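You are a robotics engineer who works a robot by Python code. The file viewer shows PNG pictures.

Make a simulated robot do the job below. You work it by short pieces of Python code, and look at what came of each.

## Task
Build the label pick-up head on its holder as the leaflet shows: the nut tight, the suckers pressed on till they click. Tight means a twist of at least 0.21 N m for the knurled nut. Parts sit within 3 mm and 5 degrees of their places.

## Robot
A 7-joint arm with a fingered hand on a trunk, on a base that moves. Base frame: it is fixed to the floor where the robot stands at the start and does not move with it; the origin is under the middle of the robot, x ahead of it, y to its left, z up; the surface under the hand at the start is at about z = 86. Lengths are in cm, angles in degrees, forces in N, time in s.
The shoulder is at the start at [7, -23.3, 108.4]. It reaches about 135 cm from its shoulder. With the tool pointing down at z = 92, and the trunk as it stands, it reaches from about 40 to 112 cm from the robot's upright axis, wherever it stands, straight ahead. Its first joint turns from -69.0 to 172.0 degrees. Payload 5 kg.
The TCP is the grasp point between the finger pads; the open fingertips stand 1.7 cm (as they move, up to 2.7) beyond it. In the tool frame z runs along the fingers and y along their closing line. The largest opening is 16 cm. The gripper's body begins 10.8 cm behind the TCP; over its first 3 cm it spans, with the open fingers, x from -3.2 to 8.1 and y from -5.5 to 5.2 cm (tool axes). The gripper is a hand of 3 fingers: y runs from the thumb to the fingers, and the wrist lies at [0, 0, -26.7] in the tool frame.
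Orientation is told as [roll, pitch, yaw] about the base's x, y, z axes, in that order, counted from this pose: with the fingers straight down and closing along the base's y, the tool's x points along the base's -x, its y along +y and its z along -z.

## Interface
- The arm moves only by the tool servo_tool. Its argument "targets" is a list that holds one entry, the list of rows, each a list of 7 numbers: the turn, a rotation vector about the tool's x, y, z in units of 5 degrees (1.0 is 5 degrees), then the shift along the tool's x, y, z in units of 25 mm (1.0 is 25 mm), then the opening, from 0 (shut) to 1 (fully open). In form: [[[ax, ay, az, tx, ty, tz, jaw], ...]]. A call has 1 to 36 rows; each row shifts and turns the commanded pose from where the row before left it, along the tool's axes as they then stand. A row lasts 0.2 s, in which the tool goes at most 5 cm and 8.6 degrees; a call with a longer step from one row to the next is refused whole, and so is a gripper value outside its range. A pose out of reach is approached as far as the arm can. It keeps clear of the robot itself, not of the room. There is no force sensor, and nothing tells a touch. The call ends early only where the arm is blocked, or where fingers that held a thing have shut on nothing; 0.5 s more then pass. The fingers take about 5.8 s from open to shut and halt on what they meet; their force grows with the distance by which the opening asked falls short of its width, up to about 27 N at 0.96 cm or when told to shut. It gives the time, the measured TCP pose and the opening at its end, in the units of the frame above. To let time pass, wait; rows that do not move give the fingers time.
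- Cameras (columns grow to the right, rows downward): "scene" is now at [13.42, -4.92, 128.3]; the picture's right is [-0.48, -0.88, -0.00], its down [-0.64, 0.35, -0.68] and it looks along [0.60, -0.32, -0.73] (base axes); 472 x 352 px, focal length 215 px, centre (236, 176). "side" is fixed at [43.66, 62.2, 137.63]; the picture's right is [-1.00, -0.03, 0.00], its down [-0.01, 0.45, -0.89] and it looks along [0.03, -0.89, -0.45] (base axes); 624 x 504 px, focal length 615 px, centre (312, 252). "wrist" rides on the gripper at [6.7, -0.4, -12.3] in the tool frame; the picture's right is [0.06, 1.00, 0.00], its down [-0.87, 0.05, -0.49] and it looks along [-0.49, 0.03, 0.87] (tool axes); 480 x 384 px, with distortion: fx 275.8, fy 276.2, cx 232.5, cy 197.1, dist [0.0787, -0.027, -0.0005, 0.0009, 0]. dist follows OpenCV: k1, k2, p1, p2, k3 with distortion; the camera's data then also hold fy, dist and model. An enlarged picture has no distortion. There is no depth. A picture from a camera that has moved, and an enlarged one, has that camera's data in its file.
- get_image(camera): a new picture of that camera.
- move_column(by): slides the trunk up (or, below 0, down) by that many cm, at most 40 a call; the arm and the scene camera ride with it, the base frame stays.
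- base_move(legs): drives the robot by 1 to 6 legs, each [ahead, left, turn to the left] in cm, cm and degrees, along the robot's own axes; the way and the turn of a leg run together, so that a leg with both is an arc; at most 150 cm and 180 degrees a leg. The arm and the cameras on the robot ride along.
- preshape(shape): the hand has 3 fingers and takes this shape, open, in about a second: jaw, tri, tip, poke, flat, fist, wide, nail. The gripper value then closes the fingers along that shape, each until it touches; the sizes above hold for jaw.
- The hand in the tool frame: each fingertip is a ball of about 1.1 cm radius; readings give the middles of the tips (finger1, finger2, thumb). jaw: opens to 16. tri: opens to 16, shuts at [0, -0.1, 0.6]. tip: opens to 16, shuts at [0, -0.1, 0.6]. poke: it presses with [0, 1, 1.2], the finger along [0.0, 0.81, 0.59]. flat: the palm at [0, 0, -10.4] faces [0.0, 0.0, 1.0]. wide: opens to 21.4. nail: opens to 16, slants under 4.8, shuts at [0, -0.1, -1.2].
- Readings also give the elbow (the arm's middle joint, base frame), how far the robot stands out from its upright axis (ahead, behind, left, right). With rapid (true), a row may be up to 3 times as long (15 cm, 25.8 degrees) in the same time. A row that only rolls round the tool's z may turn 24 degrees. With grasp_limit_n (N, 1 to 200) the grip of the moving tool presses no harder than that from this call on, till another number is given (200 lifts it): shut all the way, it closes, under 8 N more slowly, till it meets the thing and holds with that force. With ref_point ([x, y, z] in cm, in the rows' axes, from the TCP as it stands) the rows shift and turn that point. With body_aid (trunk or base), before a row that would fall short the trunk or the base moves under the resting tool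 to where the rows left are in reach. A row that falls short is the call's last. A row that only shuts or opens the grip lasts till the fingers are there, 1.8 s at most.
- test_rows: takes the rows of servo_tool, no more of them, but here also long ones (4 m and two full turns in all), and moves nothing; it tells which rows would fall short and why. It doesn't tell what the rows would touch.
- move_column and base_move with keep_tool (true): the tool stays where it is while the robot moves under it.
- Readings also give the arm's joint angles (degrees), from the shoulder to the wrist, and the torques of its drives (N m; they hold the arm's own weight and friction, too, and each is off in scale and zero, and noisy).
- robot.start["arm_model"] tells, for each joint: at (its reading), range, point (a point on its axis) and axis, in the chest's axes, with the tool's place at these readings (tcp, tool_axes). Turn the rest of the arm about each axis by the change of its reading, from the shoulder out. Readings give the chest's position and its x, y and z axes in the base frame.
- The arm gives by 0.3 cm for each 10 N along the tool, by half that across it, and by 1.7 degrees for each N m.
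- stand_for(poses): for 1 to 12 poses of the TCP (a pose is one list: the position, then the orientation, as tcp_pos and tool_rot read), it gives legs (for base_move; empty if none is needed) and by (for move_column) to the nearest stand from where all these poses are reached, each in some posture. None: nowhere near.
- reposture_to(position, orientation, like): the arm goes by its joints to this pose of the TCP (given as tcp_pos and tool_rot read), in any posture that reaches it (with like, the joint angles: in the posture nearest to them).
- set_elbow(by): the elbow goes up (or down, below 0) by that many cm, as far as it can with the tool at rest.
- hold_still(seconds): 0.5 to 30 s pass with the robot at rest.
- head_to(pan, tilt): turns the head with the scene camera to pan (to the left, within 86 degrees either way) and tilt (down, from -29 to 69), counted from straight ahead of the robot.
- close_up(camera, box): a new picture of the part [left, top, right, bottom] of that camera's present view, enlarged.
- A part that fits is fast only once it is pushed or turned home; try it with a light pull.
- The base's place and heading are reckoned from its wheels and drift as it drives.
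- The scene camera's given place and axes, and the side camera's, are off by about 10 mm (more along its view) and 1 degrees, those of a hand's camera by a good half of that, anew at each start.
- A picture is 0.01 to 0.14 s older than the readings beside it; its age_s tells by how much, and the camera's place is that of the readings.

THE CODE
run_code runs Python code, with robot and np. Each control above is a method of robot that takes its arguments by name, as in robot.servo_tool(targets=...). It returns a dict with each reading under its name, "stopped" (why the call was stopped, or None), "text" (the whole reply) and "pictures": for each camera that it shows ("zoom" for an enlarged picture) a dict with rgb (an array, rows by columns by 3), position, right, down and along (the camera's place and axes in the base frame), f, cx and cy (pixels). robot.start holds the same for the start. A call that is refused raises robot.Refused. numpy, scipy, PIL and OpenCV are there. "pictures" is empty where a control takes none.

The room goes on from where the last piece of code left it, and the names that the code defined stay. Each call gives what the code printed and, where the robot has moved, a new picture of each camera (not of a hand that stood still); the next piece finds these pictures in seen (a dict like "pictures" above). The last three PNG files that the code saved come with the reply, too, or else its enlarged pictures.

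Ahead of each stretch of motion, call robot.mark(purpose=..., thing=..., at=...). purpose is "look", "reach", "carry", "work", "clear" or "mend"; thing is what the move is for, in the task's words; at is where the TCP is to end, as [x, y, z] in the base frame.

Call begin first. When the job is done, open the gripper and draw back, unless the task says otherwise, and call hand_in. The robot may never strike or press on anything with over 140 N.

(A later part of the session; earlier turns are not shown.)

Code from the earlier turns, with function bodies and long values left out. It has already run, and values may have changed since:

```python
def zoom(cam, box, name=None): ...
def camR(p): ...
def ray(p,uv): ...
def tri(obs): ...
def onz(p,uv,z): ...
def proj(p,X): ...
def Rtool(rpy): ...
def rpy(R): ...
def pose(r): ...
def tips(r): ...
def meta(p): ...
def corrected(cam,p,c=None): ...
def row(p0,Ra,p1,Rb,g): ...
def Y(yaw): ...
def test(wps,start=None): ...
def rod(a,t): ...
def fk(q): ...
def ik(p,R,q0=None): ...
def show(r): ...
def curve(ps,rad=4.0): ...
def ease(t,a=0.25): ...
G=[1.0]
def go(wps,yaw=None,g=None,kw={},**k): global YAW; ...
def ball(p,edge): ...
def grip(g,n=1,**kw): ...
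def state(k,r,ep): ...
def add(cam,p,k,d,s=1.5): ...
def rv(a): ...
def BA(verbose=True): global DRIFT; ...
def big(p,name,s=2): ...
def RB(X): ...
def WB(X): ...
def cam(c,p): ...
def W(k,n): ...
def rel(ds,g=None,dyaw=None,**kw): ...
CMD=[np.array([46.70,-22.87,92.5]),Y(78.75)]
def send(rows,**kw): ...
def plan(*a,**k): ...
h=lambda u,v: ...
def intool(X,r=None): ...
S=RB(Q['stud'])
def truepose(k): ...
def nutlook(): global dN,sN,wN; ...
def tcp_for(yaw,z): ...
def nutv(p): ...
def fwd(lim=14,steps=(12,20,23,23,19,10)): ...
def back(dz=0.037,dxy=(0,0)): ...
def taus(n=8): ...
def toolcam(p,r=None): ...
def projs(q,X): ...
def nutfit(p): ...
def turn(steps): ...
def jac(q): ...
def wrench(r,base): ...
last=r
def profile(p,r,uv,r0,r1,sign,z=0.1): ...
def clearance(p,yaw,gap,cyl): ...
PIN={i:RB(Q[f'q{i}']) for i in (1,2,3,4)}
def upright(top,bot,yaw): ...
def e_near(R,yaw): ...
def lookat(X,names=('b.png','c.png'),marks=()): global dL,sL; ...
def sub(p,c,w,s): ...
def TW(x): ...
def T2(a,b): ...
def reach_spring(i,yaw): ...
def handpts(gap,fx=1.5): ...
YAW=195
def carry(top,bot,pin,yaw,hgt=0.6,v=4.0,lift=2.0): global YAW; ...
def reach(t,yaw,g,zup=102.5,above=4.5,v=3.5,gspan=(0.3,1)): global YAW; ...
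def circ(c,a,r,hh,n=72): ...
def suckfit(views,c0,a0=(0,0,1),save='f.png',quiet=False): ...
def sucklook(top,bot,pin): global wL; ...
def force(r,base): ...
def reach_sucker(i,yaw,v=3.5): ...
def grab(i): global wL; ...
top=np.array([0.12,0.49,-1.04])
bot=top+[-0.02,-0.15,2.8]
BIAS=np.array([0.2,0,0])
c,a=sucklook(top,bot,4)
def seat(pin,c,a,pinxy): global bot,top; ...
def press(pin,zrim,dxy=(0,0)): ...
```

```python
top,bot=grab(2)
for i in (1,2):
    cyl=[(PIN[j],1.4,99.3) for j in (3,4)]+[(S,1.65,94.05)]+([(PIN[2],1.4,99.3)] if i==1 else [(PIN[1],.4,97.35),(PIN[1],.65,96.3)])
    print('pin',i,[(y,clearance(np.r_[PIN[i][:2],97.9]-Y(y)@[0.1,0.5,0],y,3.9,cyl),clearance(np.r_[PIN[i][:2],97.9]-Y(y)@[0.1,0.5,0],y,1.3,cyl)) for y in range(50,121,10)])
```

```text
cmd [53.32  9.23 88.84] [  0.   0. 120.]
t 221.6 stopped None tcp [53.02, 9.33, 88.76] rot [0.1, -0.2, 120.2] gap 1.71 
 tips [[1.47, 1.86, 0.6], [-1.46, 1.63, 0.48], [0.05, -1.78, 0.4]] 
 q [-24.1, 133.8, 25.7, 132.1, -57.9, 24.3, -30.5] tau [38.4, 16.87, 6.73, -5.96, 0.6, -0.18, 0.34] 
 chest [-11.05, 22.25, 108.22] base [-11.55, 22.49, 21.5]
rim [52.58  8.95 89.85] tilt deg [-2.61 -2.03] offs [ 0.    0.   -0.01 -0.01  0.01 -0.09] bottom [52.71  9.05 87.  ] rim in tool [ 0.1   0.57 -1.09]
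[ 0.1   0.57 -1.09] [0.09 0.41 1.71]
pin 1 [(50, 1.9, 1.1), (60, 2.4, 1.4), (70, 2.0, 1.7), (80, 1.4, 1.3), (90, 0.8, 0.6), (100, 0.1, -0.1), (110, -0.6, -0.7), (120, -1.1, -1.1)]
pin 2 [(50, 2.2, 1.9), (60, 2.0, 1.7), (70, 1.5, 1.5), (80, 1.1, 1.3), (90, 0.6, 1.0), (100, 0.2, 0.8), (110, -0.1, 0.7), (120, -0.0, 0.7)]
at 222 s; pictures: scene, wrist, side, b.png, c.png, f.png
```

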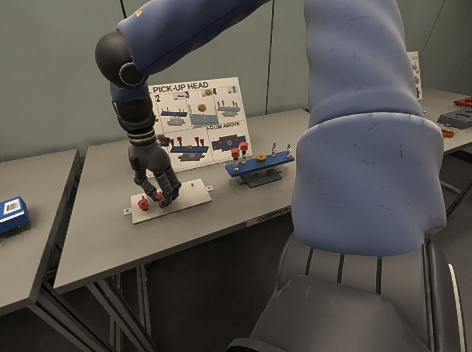

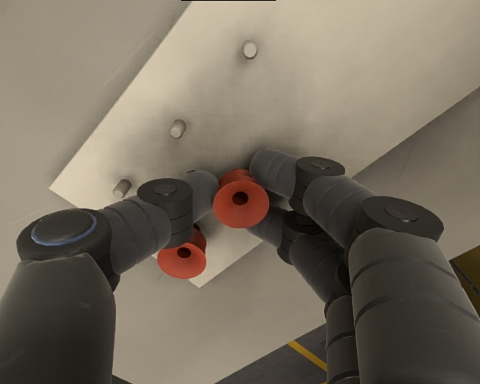

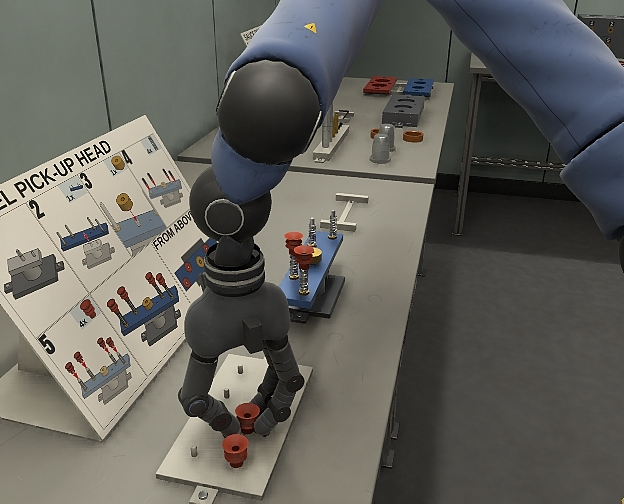

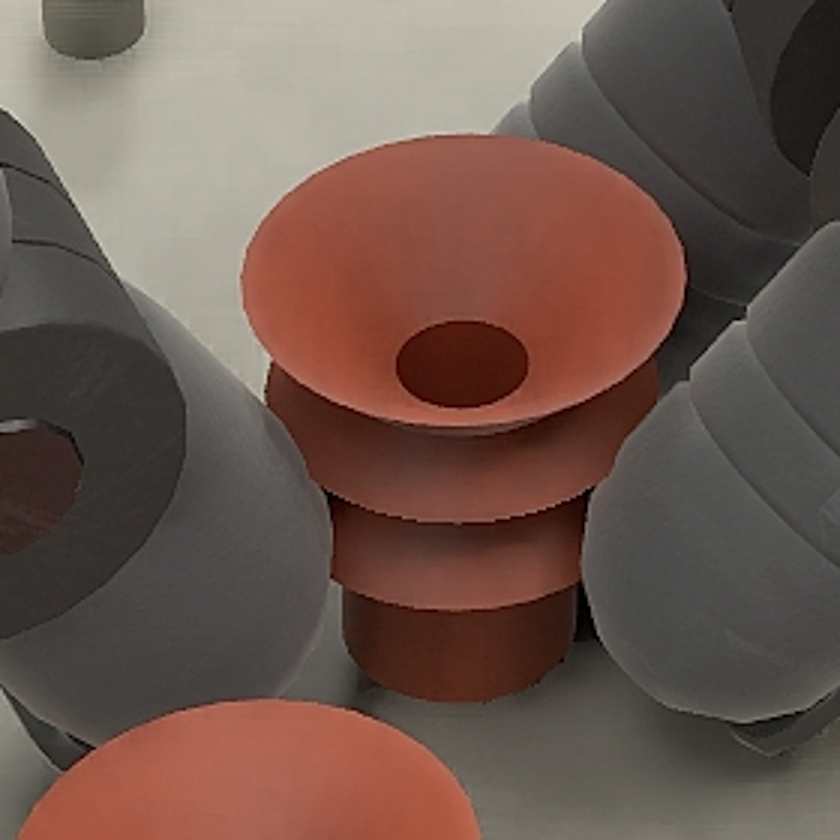

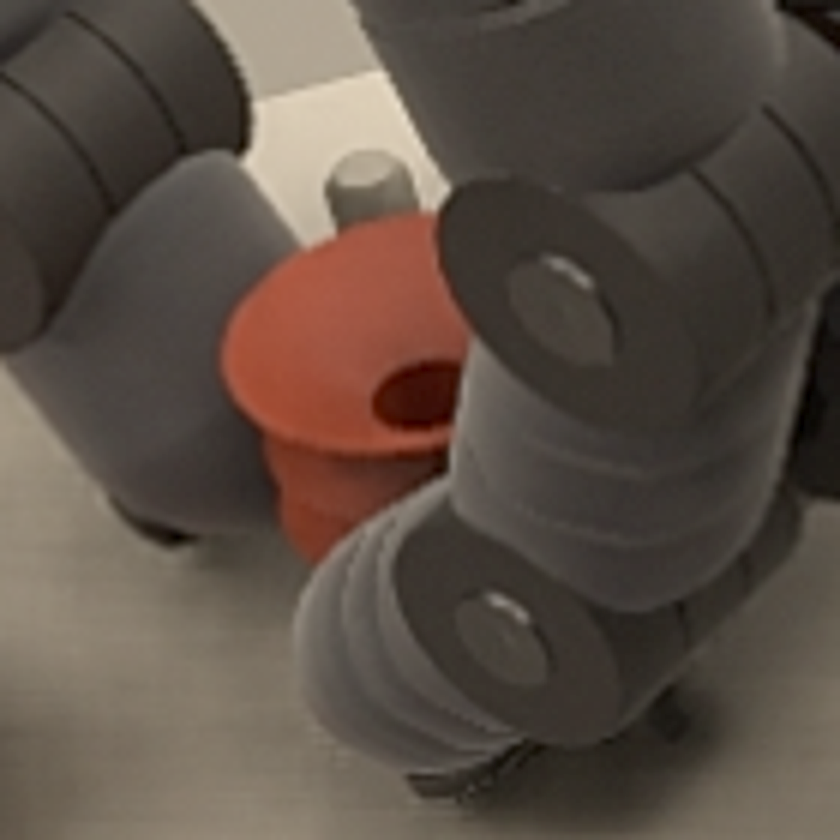

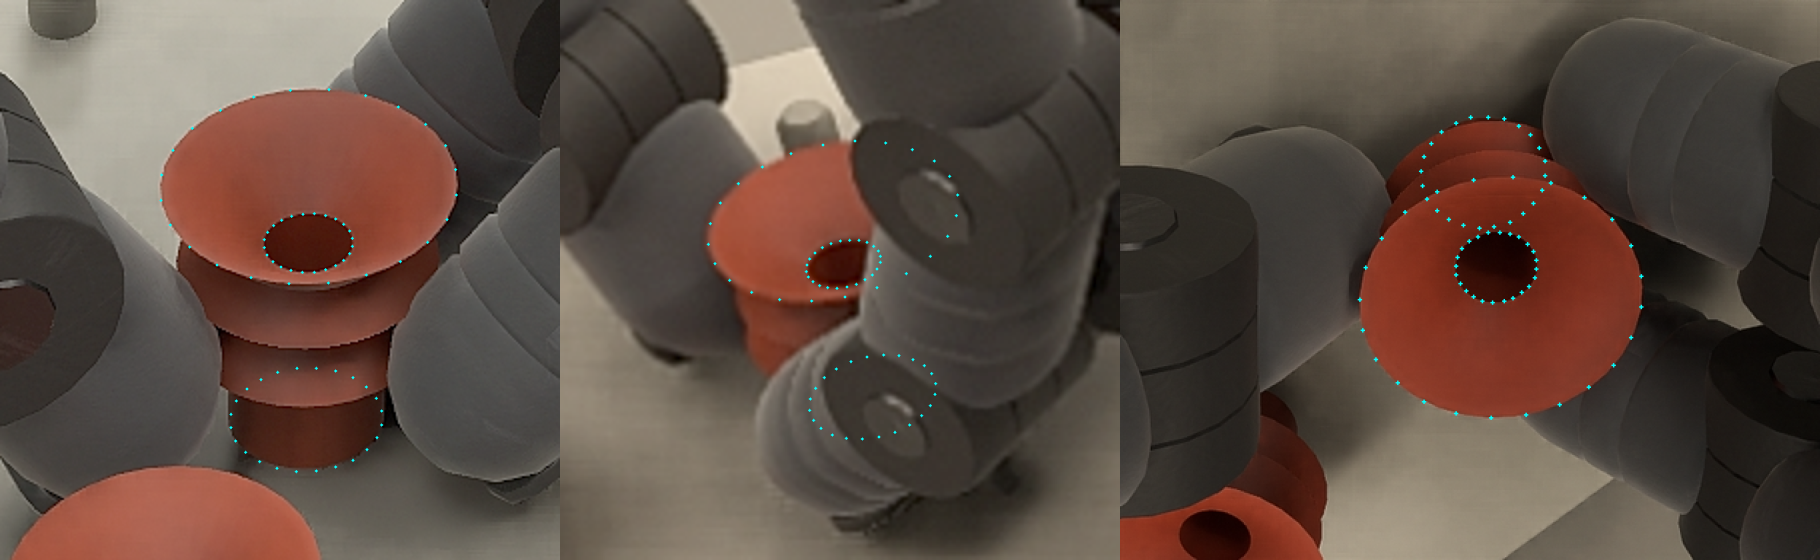

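```python
def carry(top,bot,pin,yaw,hgt=0.6,v=4.0,up=4.5):
    global YAW
    R=upright(top,bot,yaw);e=e_near(R,yaw);t=PIN[pin]+BIAS+[0,0,hgt]-R@np.array(bot)
    p,Ra=CMD;u=np.r_[(t-p)[:2],0];L=np.linalg.norm(u);u/=L
    rows=[]
    for d in (0.5,1.1,1.5): rows.append(row(p,Ra,p+[0,0,d],Ra,G[0]));p=p+[0,0,d]
    wps=[np.r_[(p+u*min(5,L*0.2))[:2],t[2]+up],t+[0,0,up],t+[0,0,0.45]]
    rows+=plan(wps,e[2],None,rp=e[:2],v=v,turn=(0.1,0.9),start=(p,Ra))
    p=t+[0,0,0.45]
    for d in (0.3,0.15): rows.append(row(p,R,p-[0,0,d],R,G[0]));p=p-[0,0,d]
    tt=robot.test_rows(targets=[rows])
    if 'would fall short' in tt: print(tt['text']);return
    r=send(rows);YAW=e[2];print(len(rows));show(r);return r
top=np.array([0.13,0.57,-1.07]);bot=top+[-0.02,-0.19,2.8]
robot.mark(purpose='carry',thing='sucker',at=[47.4,-28.6,98.1])
r54=carry(top,bot,2,82,hgt=0.55,v=4.4)
c,a=sucklook(top,bot,2);print(PIN[2])
```

```text
cmd [ 47.5  -28.57  99.58] [ 3.88  0.41 82.01]
20
t 226.1 stopped None tcp [47.35, -28.45, 99.52] rot [4.0, 0.6, 82.1] gap 1.59 
 tips [[1.47, 1.86, 0.6], [-1.56, 1.74, 0.58], [0.05, -1.78, 0.4]] 
 q [21.4, 135.5, -27.4, 120.8, -70.8, 37.8, -44.6] tau [7.32, 26.2, 6.73, -8.17, 0.35, -0.23, 0.34] 
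 chest [-11.36, 22.07, 108.27] base [-11.55, 22.49, 21.5]
pred [ 46.79 -28.62  97.34] side [428. 547.] scene [420. 553.]
rim [ 46.89 -28.52 100.62] tilt deg [1.01 0.65] offs [ 0.    0.   -0.02 -0.01  0.06 -0.1 ] bottom [ 46.84 -28.56  97.77] rim in tool [ 0.15  0.52 -1.07]
[ 46.79 -28.62  97.34]
at 226 s; pictures: scene, wrist, side, b.png, c.png, f.png
```

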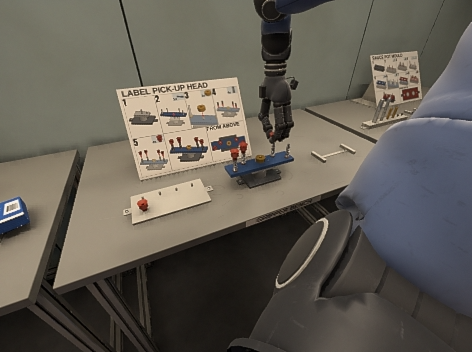

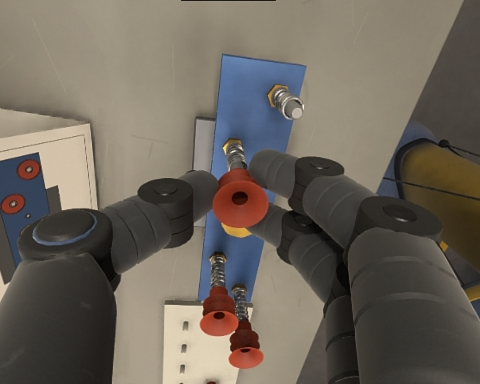

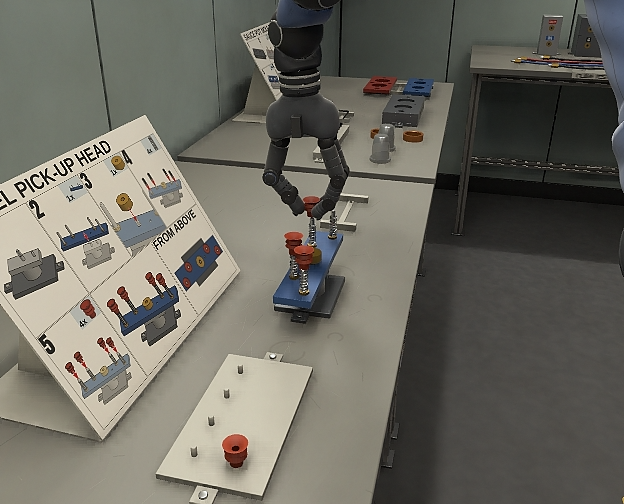

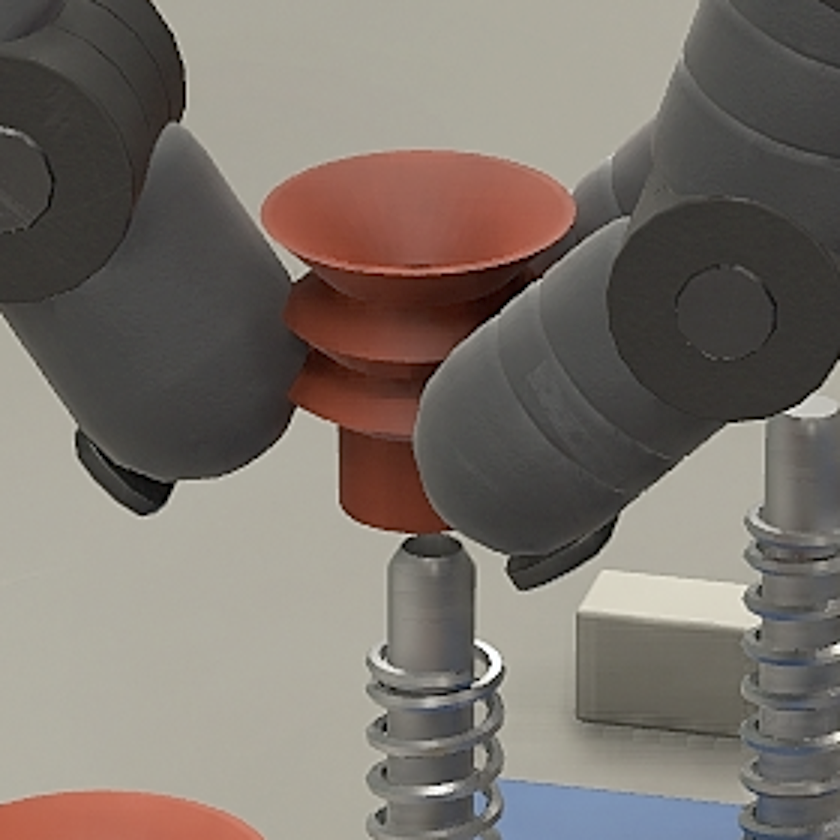

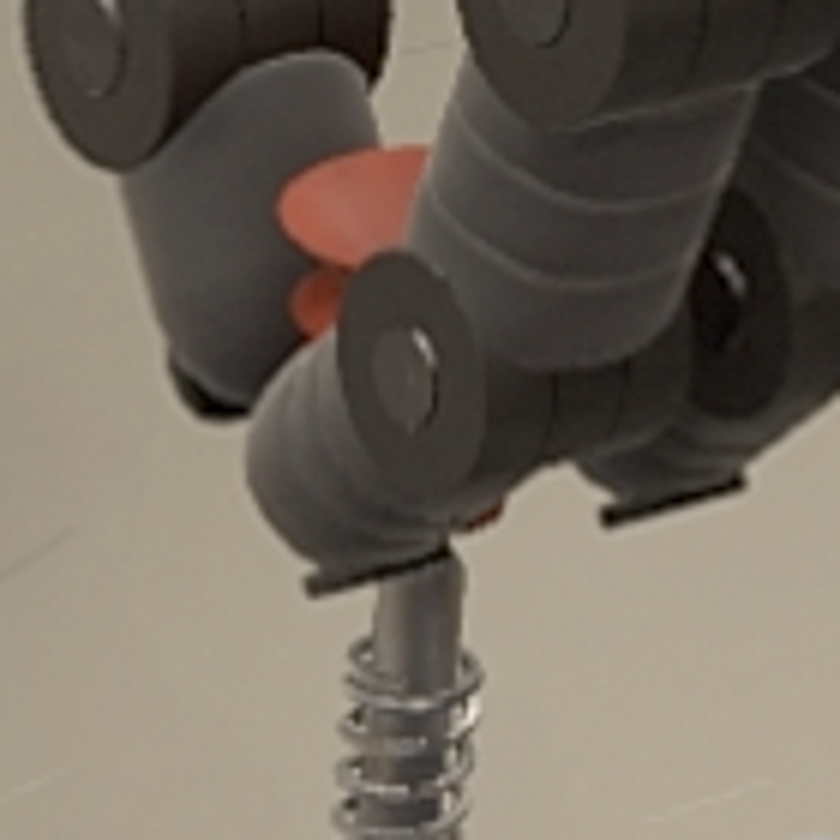

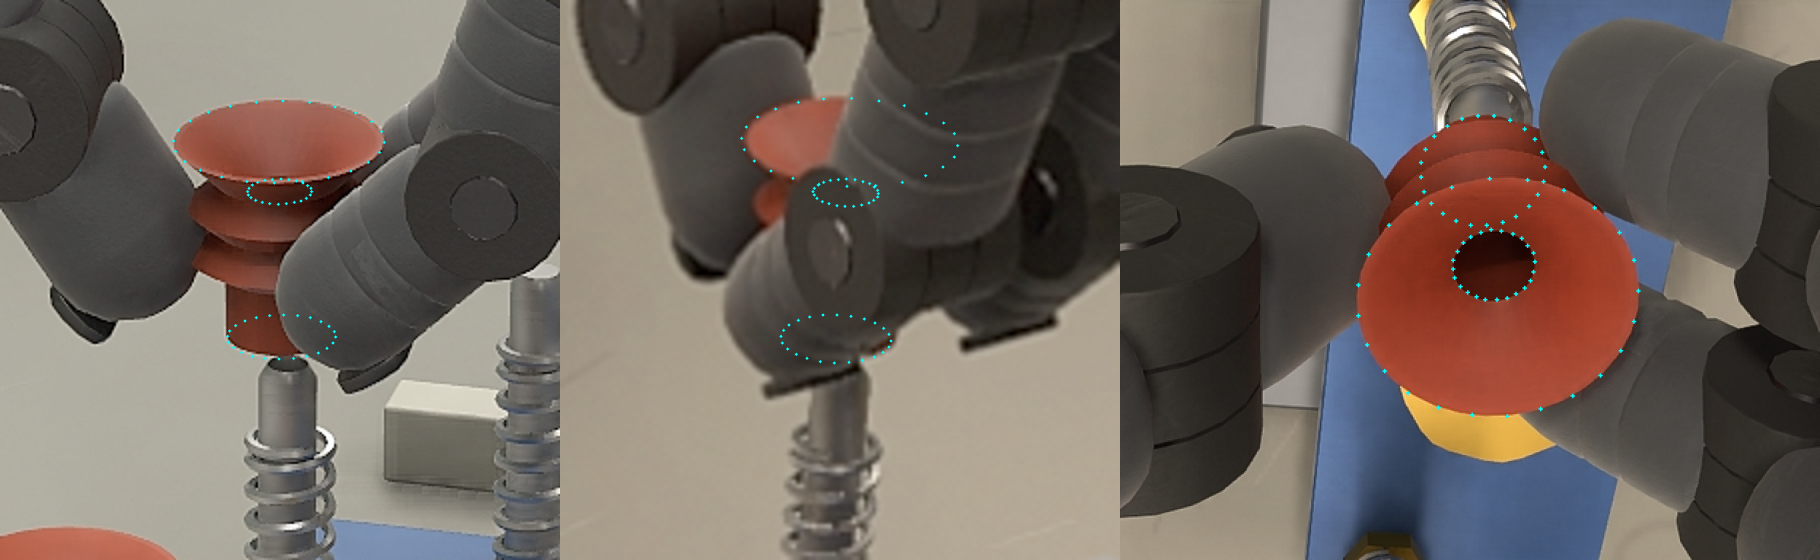

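```python
def seat(pin,c,a,pinxy):
    global top,bot
    top=intool(c);bot=intool(c-2.8*a);r0=last
    d=(np.array(pinxy)-(c-2.6*a)[:2])*0.9;H=c[2]-99.26;h1=H-0.3
    robot.mark(purpose='work',thing='sucker',at=[float(CMD[0][0]),float(CMD[0][1]),float(CMD[0][2]-H)])
    r1=rel([[d[0],d[1],-0.05],[0,0,-0.15]]+[[0,0,-(h1-0.2)/3]]*3);F=force(r1,r0);print('F',F)
    c1,a1=sucklook(top,bot,pin)
    if F[2]<-5 or c1[2]>99.95 or a1[2]<0.998: print('NOT FREE');return False
    return press(pin,c1[2],np.clip((np.array(pinxy)-(c1-1.5*a1)[:2])*0.7,-.08,.08))
print(seat(2,c,a,(46.755,-28.6)))
```

```text
cmd [ 47.42 -28.6   98.52] [ 3.88  0.41 82.01]
t 227.4 stopped None tcp [47.13, -28.52, 98.65] rot [4.0, 0.6, 82.1] gap 1.59 
 tips [[1.47, 1.86, 0.6], [-1.56, 1.74, 0.58], [0.05, -1.78, 0.4]] 
 q [21.7, 134.8, -28.1, 121.4, -70.5, 36.7, -44.1] tau [6.48, 25.43, 6.59, -6.61, 0.43, 0.07, 0.44] 
 chest [-11.35, 22.06, 108.27] base [-11.55, 22.49, 21.5]
F [-0.7   1.13 -2.37]
pred [ 46.79 -28.62  97.34] side [404. 463.] scene [403. 456.]
rim [ 46.74 -28.45  99.57] tilt deg [1.06 1.04] offs [ 0.    0.   -0.01 -0.04 -0.04 -0.05] bottom [ 46.69 -28.5   96.73] rim in tool [-0.01  0.46 -0.89]
cmd [ 47.45 -28.68  97.51] [ 3.88  0.41 82.01]
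t 228.6 stopped None tcp [47.22, -28.5, 98.08] rot [3.8, 0.6, 82.1] gap 1.7 
 tips [[1.53, 1.81, 0.64], [-1.52, 1.58, 0.45], [-0.03, -1.57, 0.36]] 
 q [21.8, 134.3, -28.6, 121.4, -70.2, 36.1, -44.0] tau [-0.41, 21.85, 2.5, -4.9, 0.07, -0.78, 0.42] 
 chest [-11.42, 22.23, 108.26] base [-11.55, 22.49, 21.5]
F [  0.38  -3.28 -11.79]
pred [ 46.79 -28.62  97.34] side [413. 406.] scene [422. 401.]
rim [ 46.74 -28.62  99.24] tilt deg [-0.12 -0.08] offs [ 0.    0.   -0.   -0.04  0.12 -0.1 ] bottom [ 46.75 -28.62  96.39] rim in tool [ 0.2   0.53 -1.12]
cmd [ 47.45 -28.68  98.29] [ 3.88  0.41 82.01]
t 229.4 stopped None tcp [47.14, -28.58, 98.16] rot [4.0, 0.5, 82.1] gap 1.68 
 tips [[1.53, 1.81, 0.64], [-1.52, 1.58, 0.45], [-0.03, -1.57, 0.36]] 
 q [21.8, 134.5, -28.4, 121.5, -70.3, 36.4, -44.1] tau [7.18, 28.36, 6.76, -9.86, -0.67, -0.88, 0.35] 
 chest [-11.34, 22.25, 108.19] base [-11.55, 22.49, 21.5]
F [-0.14 -5.07  5.56]
pred [ 46.79 -28.62  97.34] side [404. 418.] scene [407. 411.]
rim [ 46.75 -28.62  99.24] tilt deg [ 0.19 -0.2 ] offs [ 0.    0.   -0.01 -0.05 -0.06 -0.06] bottom [ 46.74 -28.61  96.39] rim in tool [ 0.1   0.45 -1.05]
True
at 229 s; pictures: scene, wrist, side, b.png, c.png, f.png
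```

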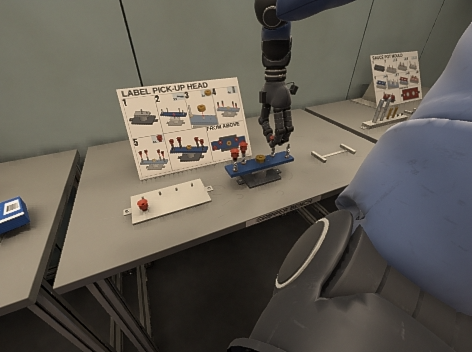

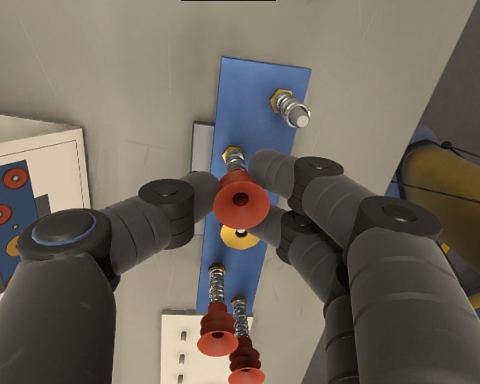

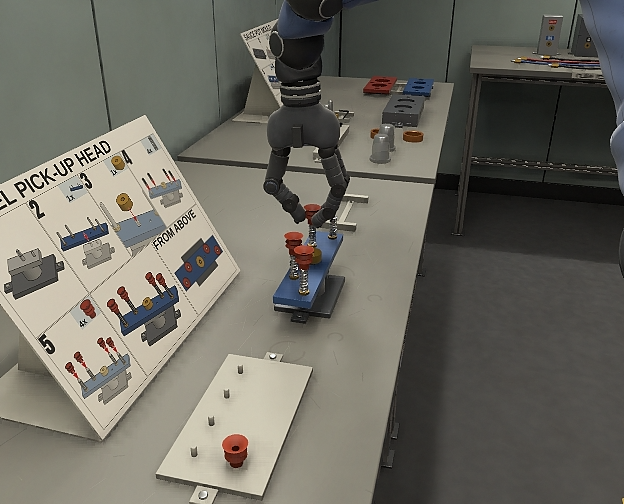

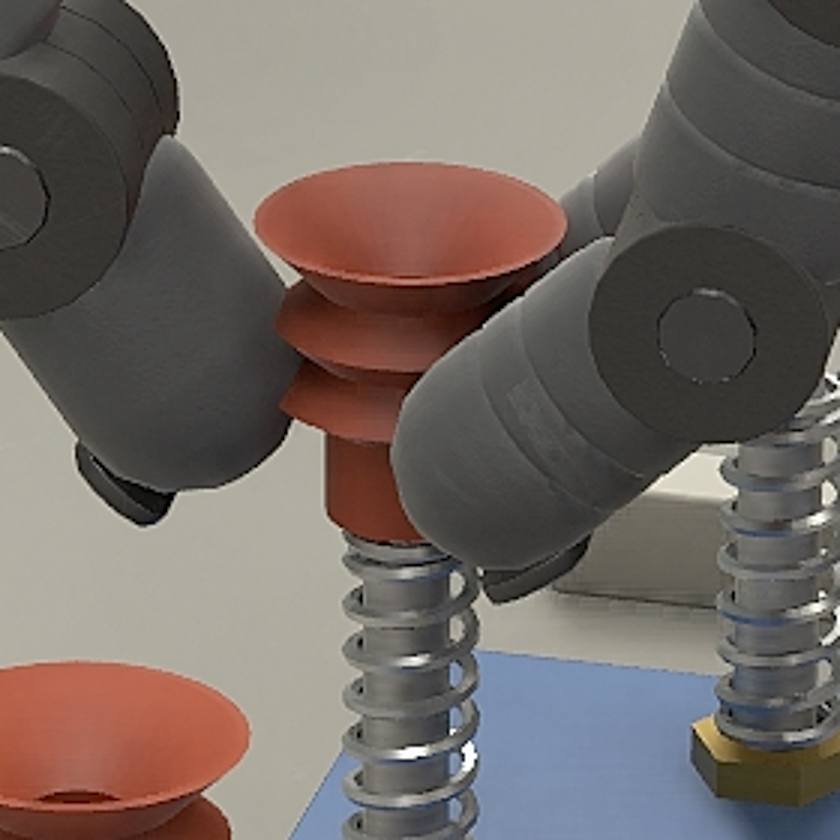

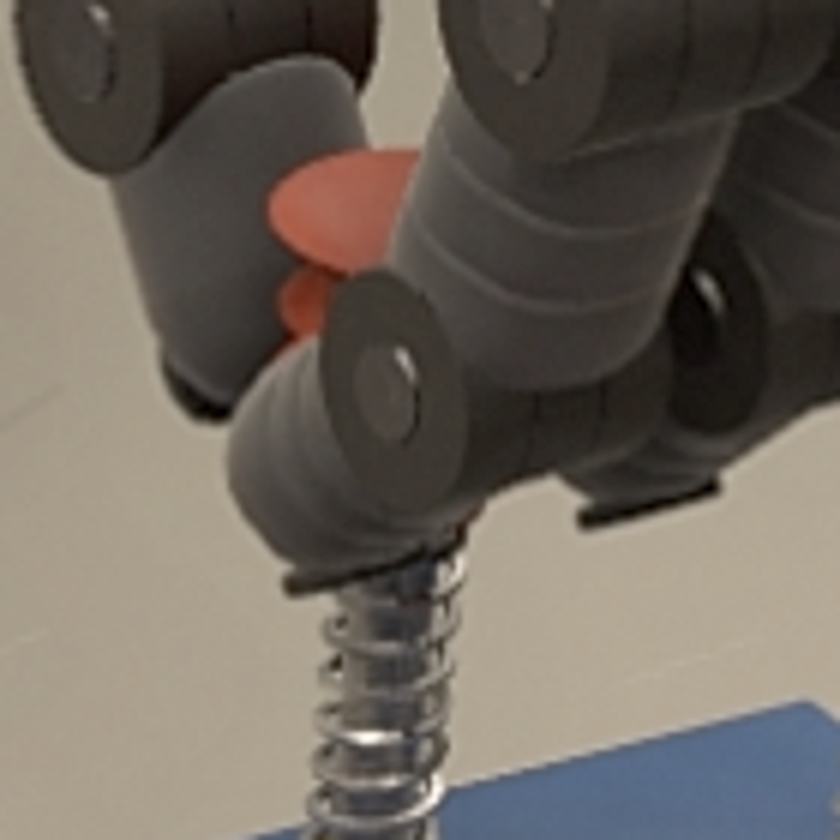

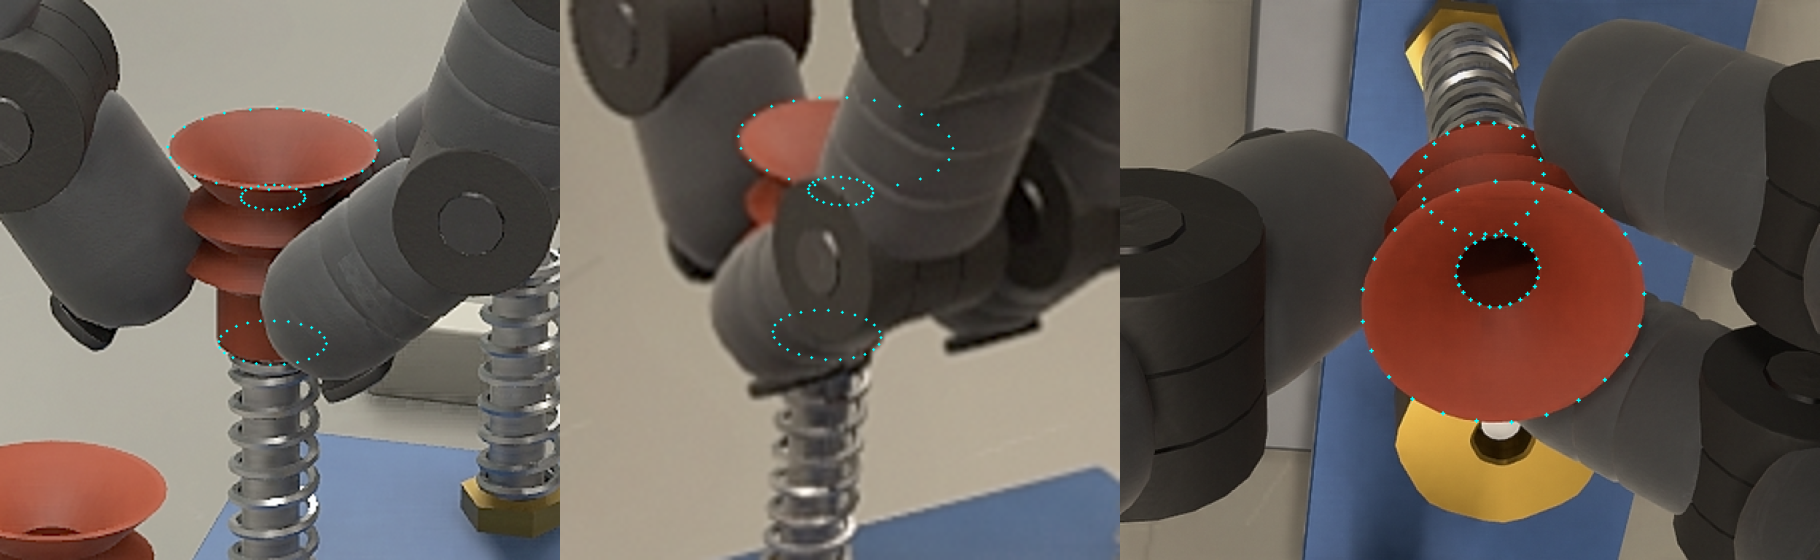

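```python
robot.mark(purpose='clear',thing='sucker',at=[47.4,-28.7,103])
r=grip(0.24)
w55=reach_sucker(1,112,v=4.5)
```

```text
cmd [ 47.45 -28.68  98.29] [ 3.88  0.41 82.01]
t 230.6 stopped None tcp [47.19, -28.75, 98.28] rot [4.0, 0.6, 82.1] gap 3.8 
 tips [[1.5, 3.06, 0.68], [-1.55, 3.03, 0.68], [-0.01, -3.11, 0.45]] 
 q [21.8, 134.6, -28.4, 121.4, -70.4, 36.4, -44.1] tau [6.13, 26.96, 7.15, -7.85, 0.33, -0.2, 0.47] 
 chest [-11.36, 22.22, 108.22] base [-11.55, 22.49, 21.5]
cmd [53.68 14.13 88.84] [  0.   0. 112.]
21
t 235.3 stopped None tcp [53.4, 14.17, 88.85] rot [0.2, -0.2, 112.1] gap 3.52 
 tips [[1.51, 2.88, 0.58], [-1.47, 2.85, 0.57], [0.0, -2.95, 0.53]] 
 q [-31.5, 134.9, 35.6, 130.5, -60.7, 24.1, -18.3] tau [42.1, 14.14, 6.96, -5.04, 0.77, -0.27, 0.39] 
 chest [-11.15, 22.34, 108.33] base [-11.55, 22.49, 21.5]
[239.17 195.96] [ 0.15  0.27 -0.83]
at 235 s; pictures: scene, wrist, side, a.png
```

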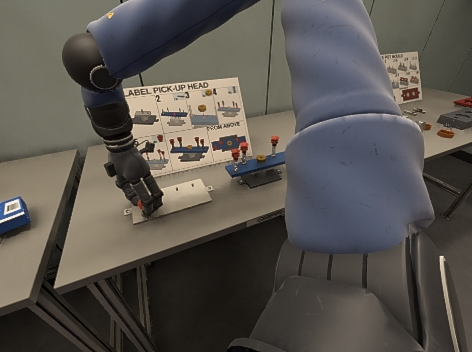

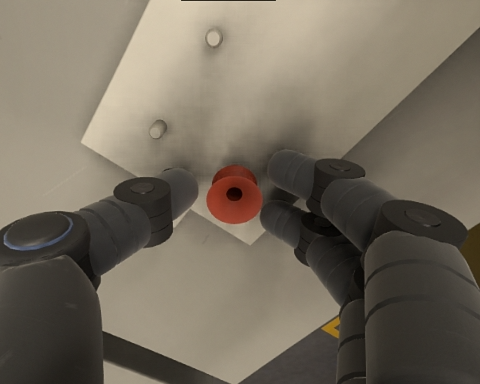

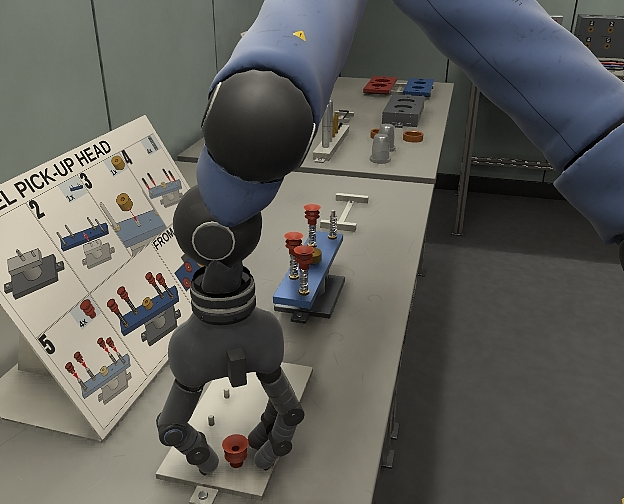

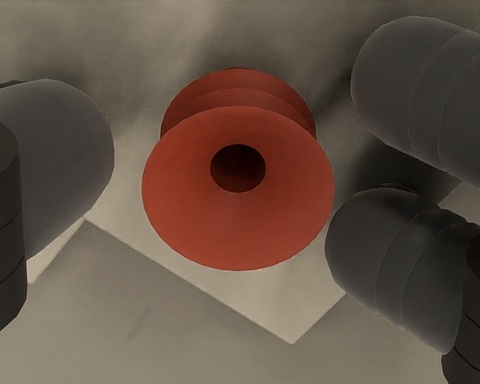

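```python
top,bot=grab(1)
```

```text
cmd [53.68 14.13 88.84] [  0.   0. 112.]
t 236.6 stopped None tcp [53.41, 14.17, 88.85] rot [0.2, -0.2, 112.1] gap 1.56 
 tips [[1.48, 1.94, 0.54], [-1.55, 1.63, 0.55], [-0.06, -1.79, 0.45]] 
 q [-31.5, 134.9, 35.6, 130.5, -60.7, 24.0, -18.3] tau [42.52, 14.7, 6.35, -5.7, 0.63, -0.21, 0.38] 
 chest [-11.15, 22.34, 108.34] base [-11.55, 22.49, 21.5]
rim [52.94 13.95 89.89] tilt deg [-2.88 -1.78] offs [ 0.   -0.   -0.01 -0.    0.02 -0.13] bottom [53.08 14.04 87.04] rim in tool [ 0.02  0.53 -1.04]
[ 0.02  0.53 -1.04] [0.   0.35 1.76]
at 237 s; pictures: scene, wrist, side, b.png, c.png, f.png
```

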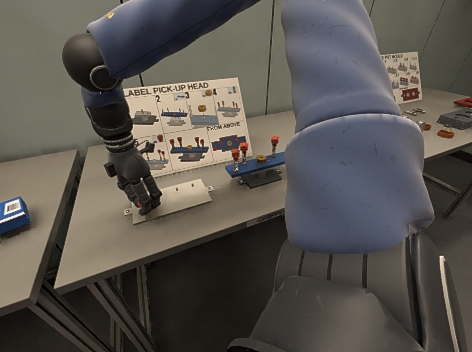

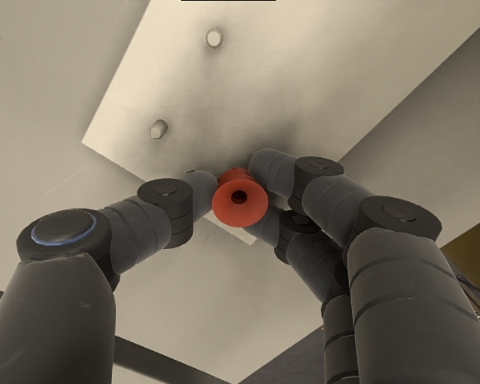

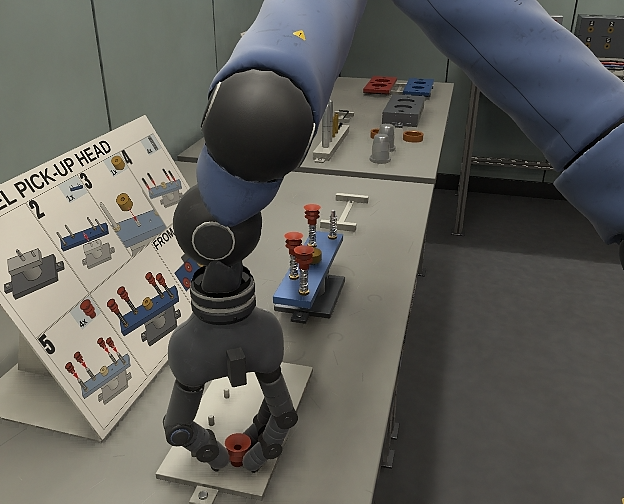

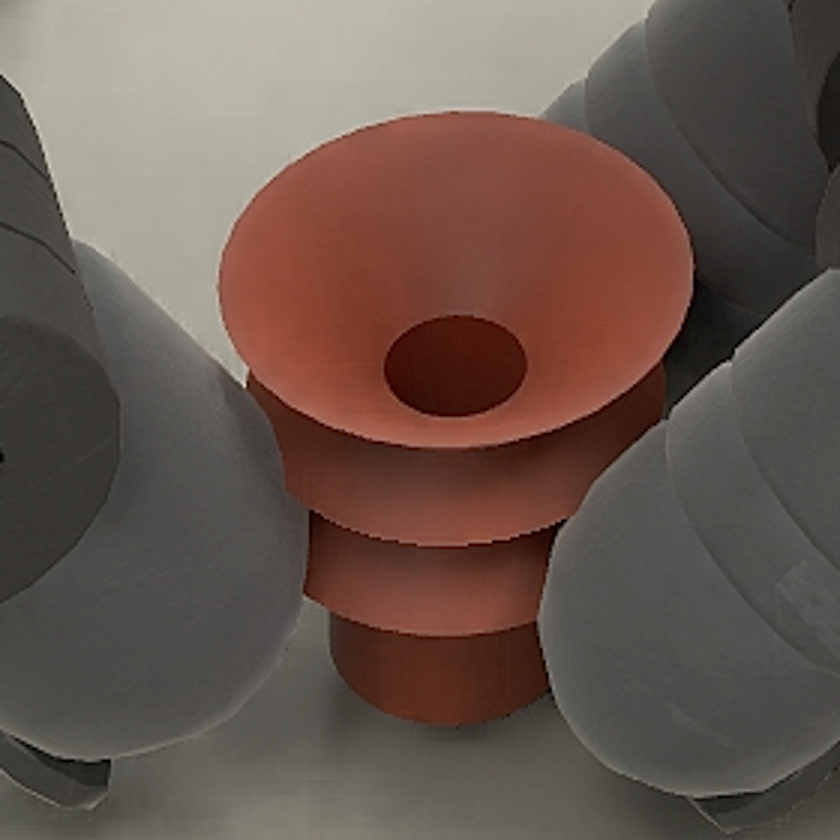

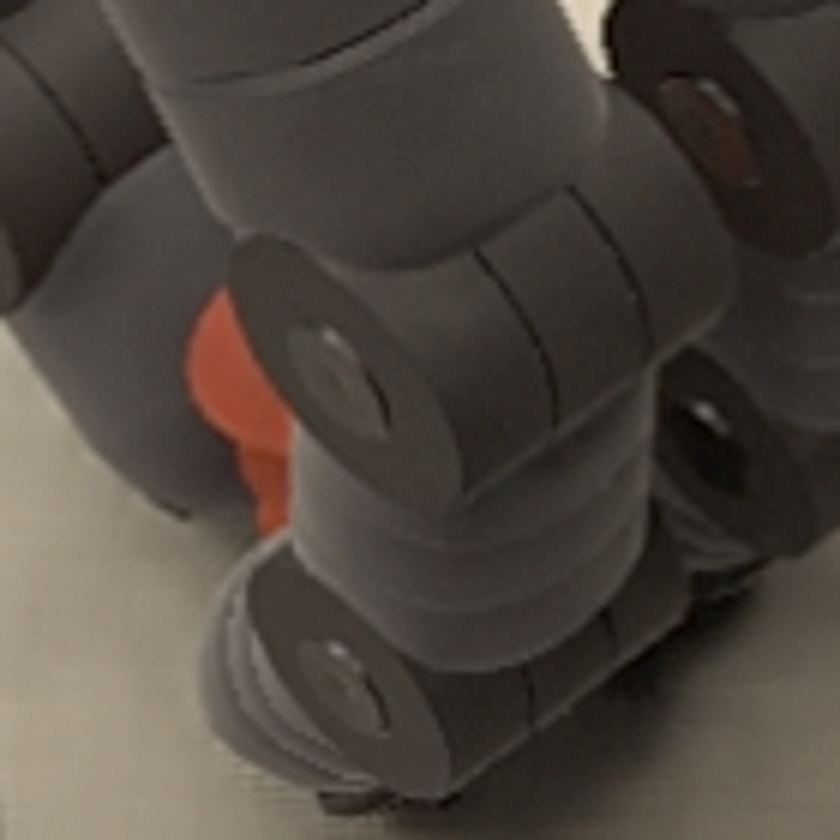

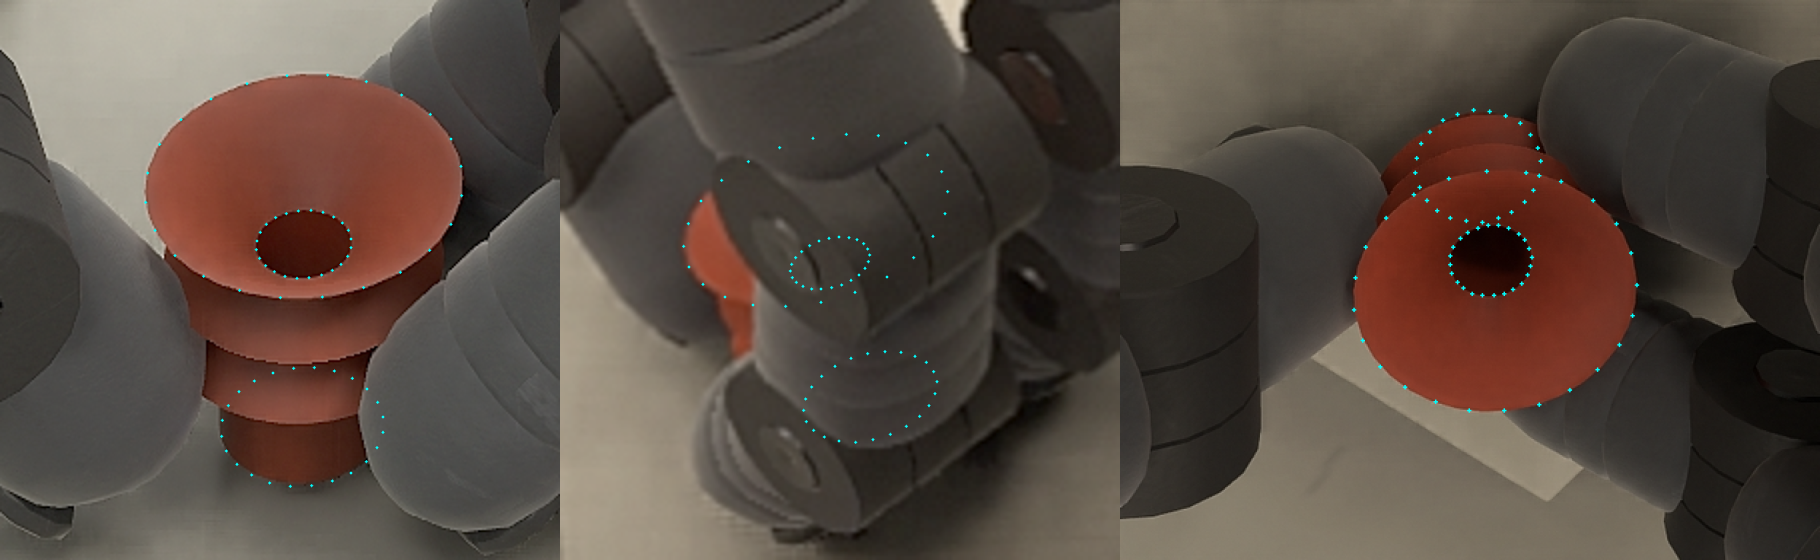

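```python
top=np.array([0.16,0.53,-1.03]);bot=top+[-0.02,-0.18,2.8]
robot.mark(purpose='carry',thing='sucker',at=[44.1,-32.0,98.1])
r56=carry(top,bot,1,80,hgt=0.55,v=4.5)
c,a=sucklook(top,bot,1);print(PIN[1])
```

```text
cmd [ 44.11 -31.96  99.62] [ 3.68  0.41 80.01]
22
t 241.4 stopped None tcp [43.82, -31.73, 99.51] rot [3.6, 0.6, 80.0] gap 1.61 
 tips [[1.52, 1.81, 0.57], [-1.55, 1.63, 0.55], [-0.06, -1.79, 0.45]] 
 q [28.3, 135.8, -33.0, 121.8, -74.0, 36.5, -47.3] tau [1.14, 25.5, 7.29, -7.72, 0.5, -0.21, 0.29] 
 chest [-11.36, 22.14, 108.32] base [-11.55, 22.49, 21.5]
pred [ 43.42 -32.03  97.33] side [408. 536.] scene [414. 539.]
rim [ 43.43 -31.93 100.59] tilt deg [0.85 0.68] offs [ 0.    0.   -0.01 -0.02 -0.   -0.06] bottom [ 43.39 -31.96  97.74] rim in tool [ 0.28  0.42 -1.05]
[ 43.42 -32.03  97.33]
at 241 s; pictures: scene, wrist, side, b.png, c.png, f.png
```

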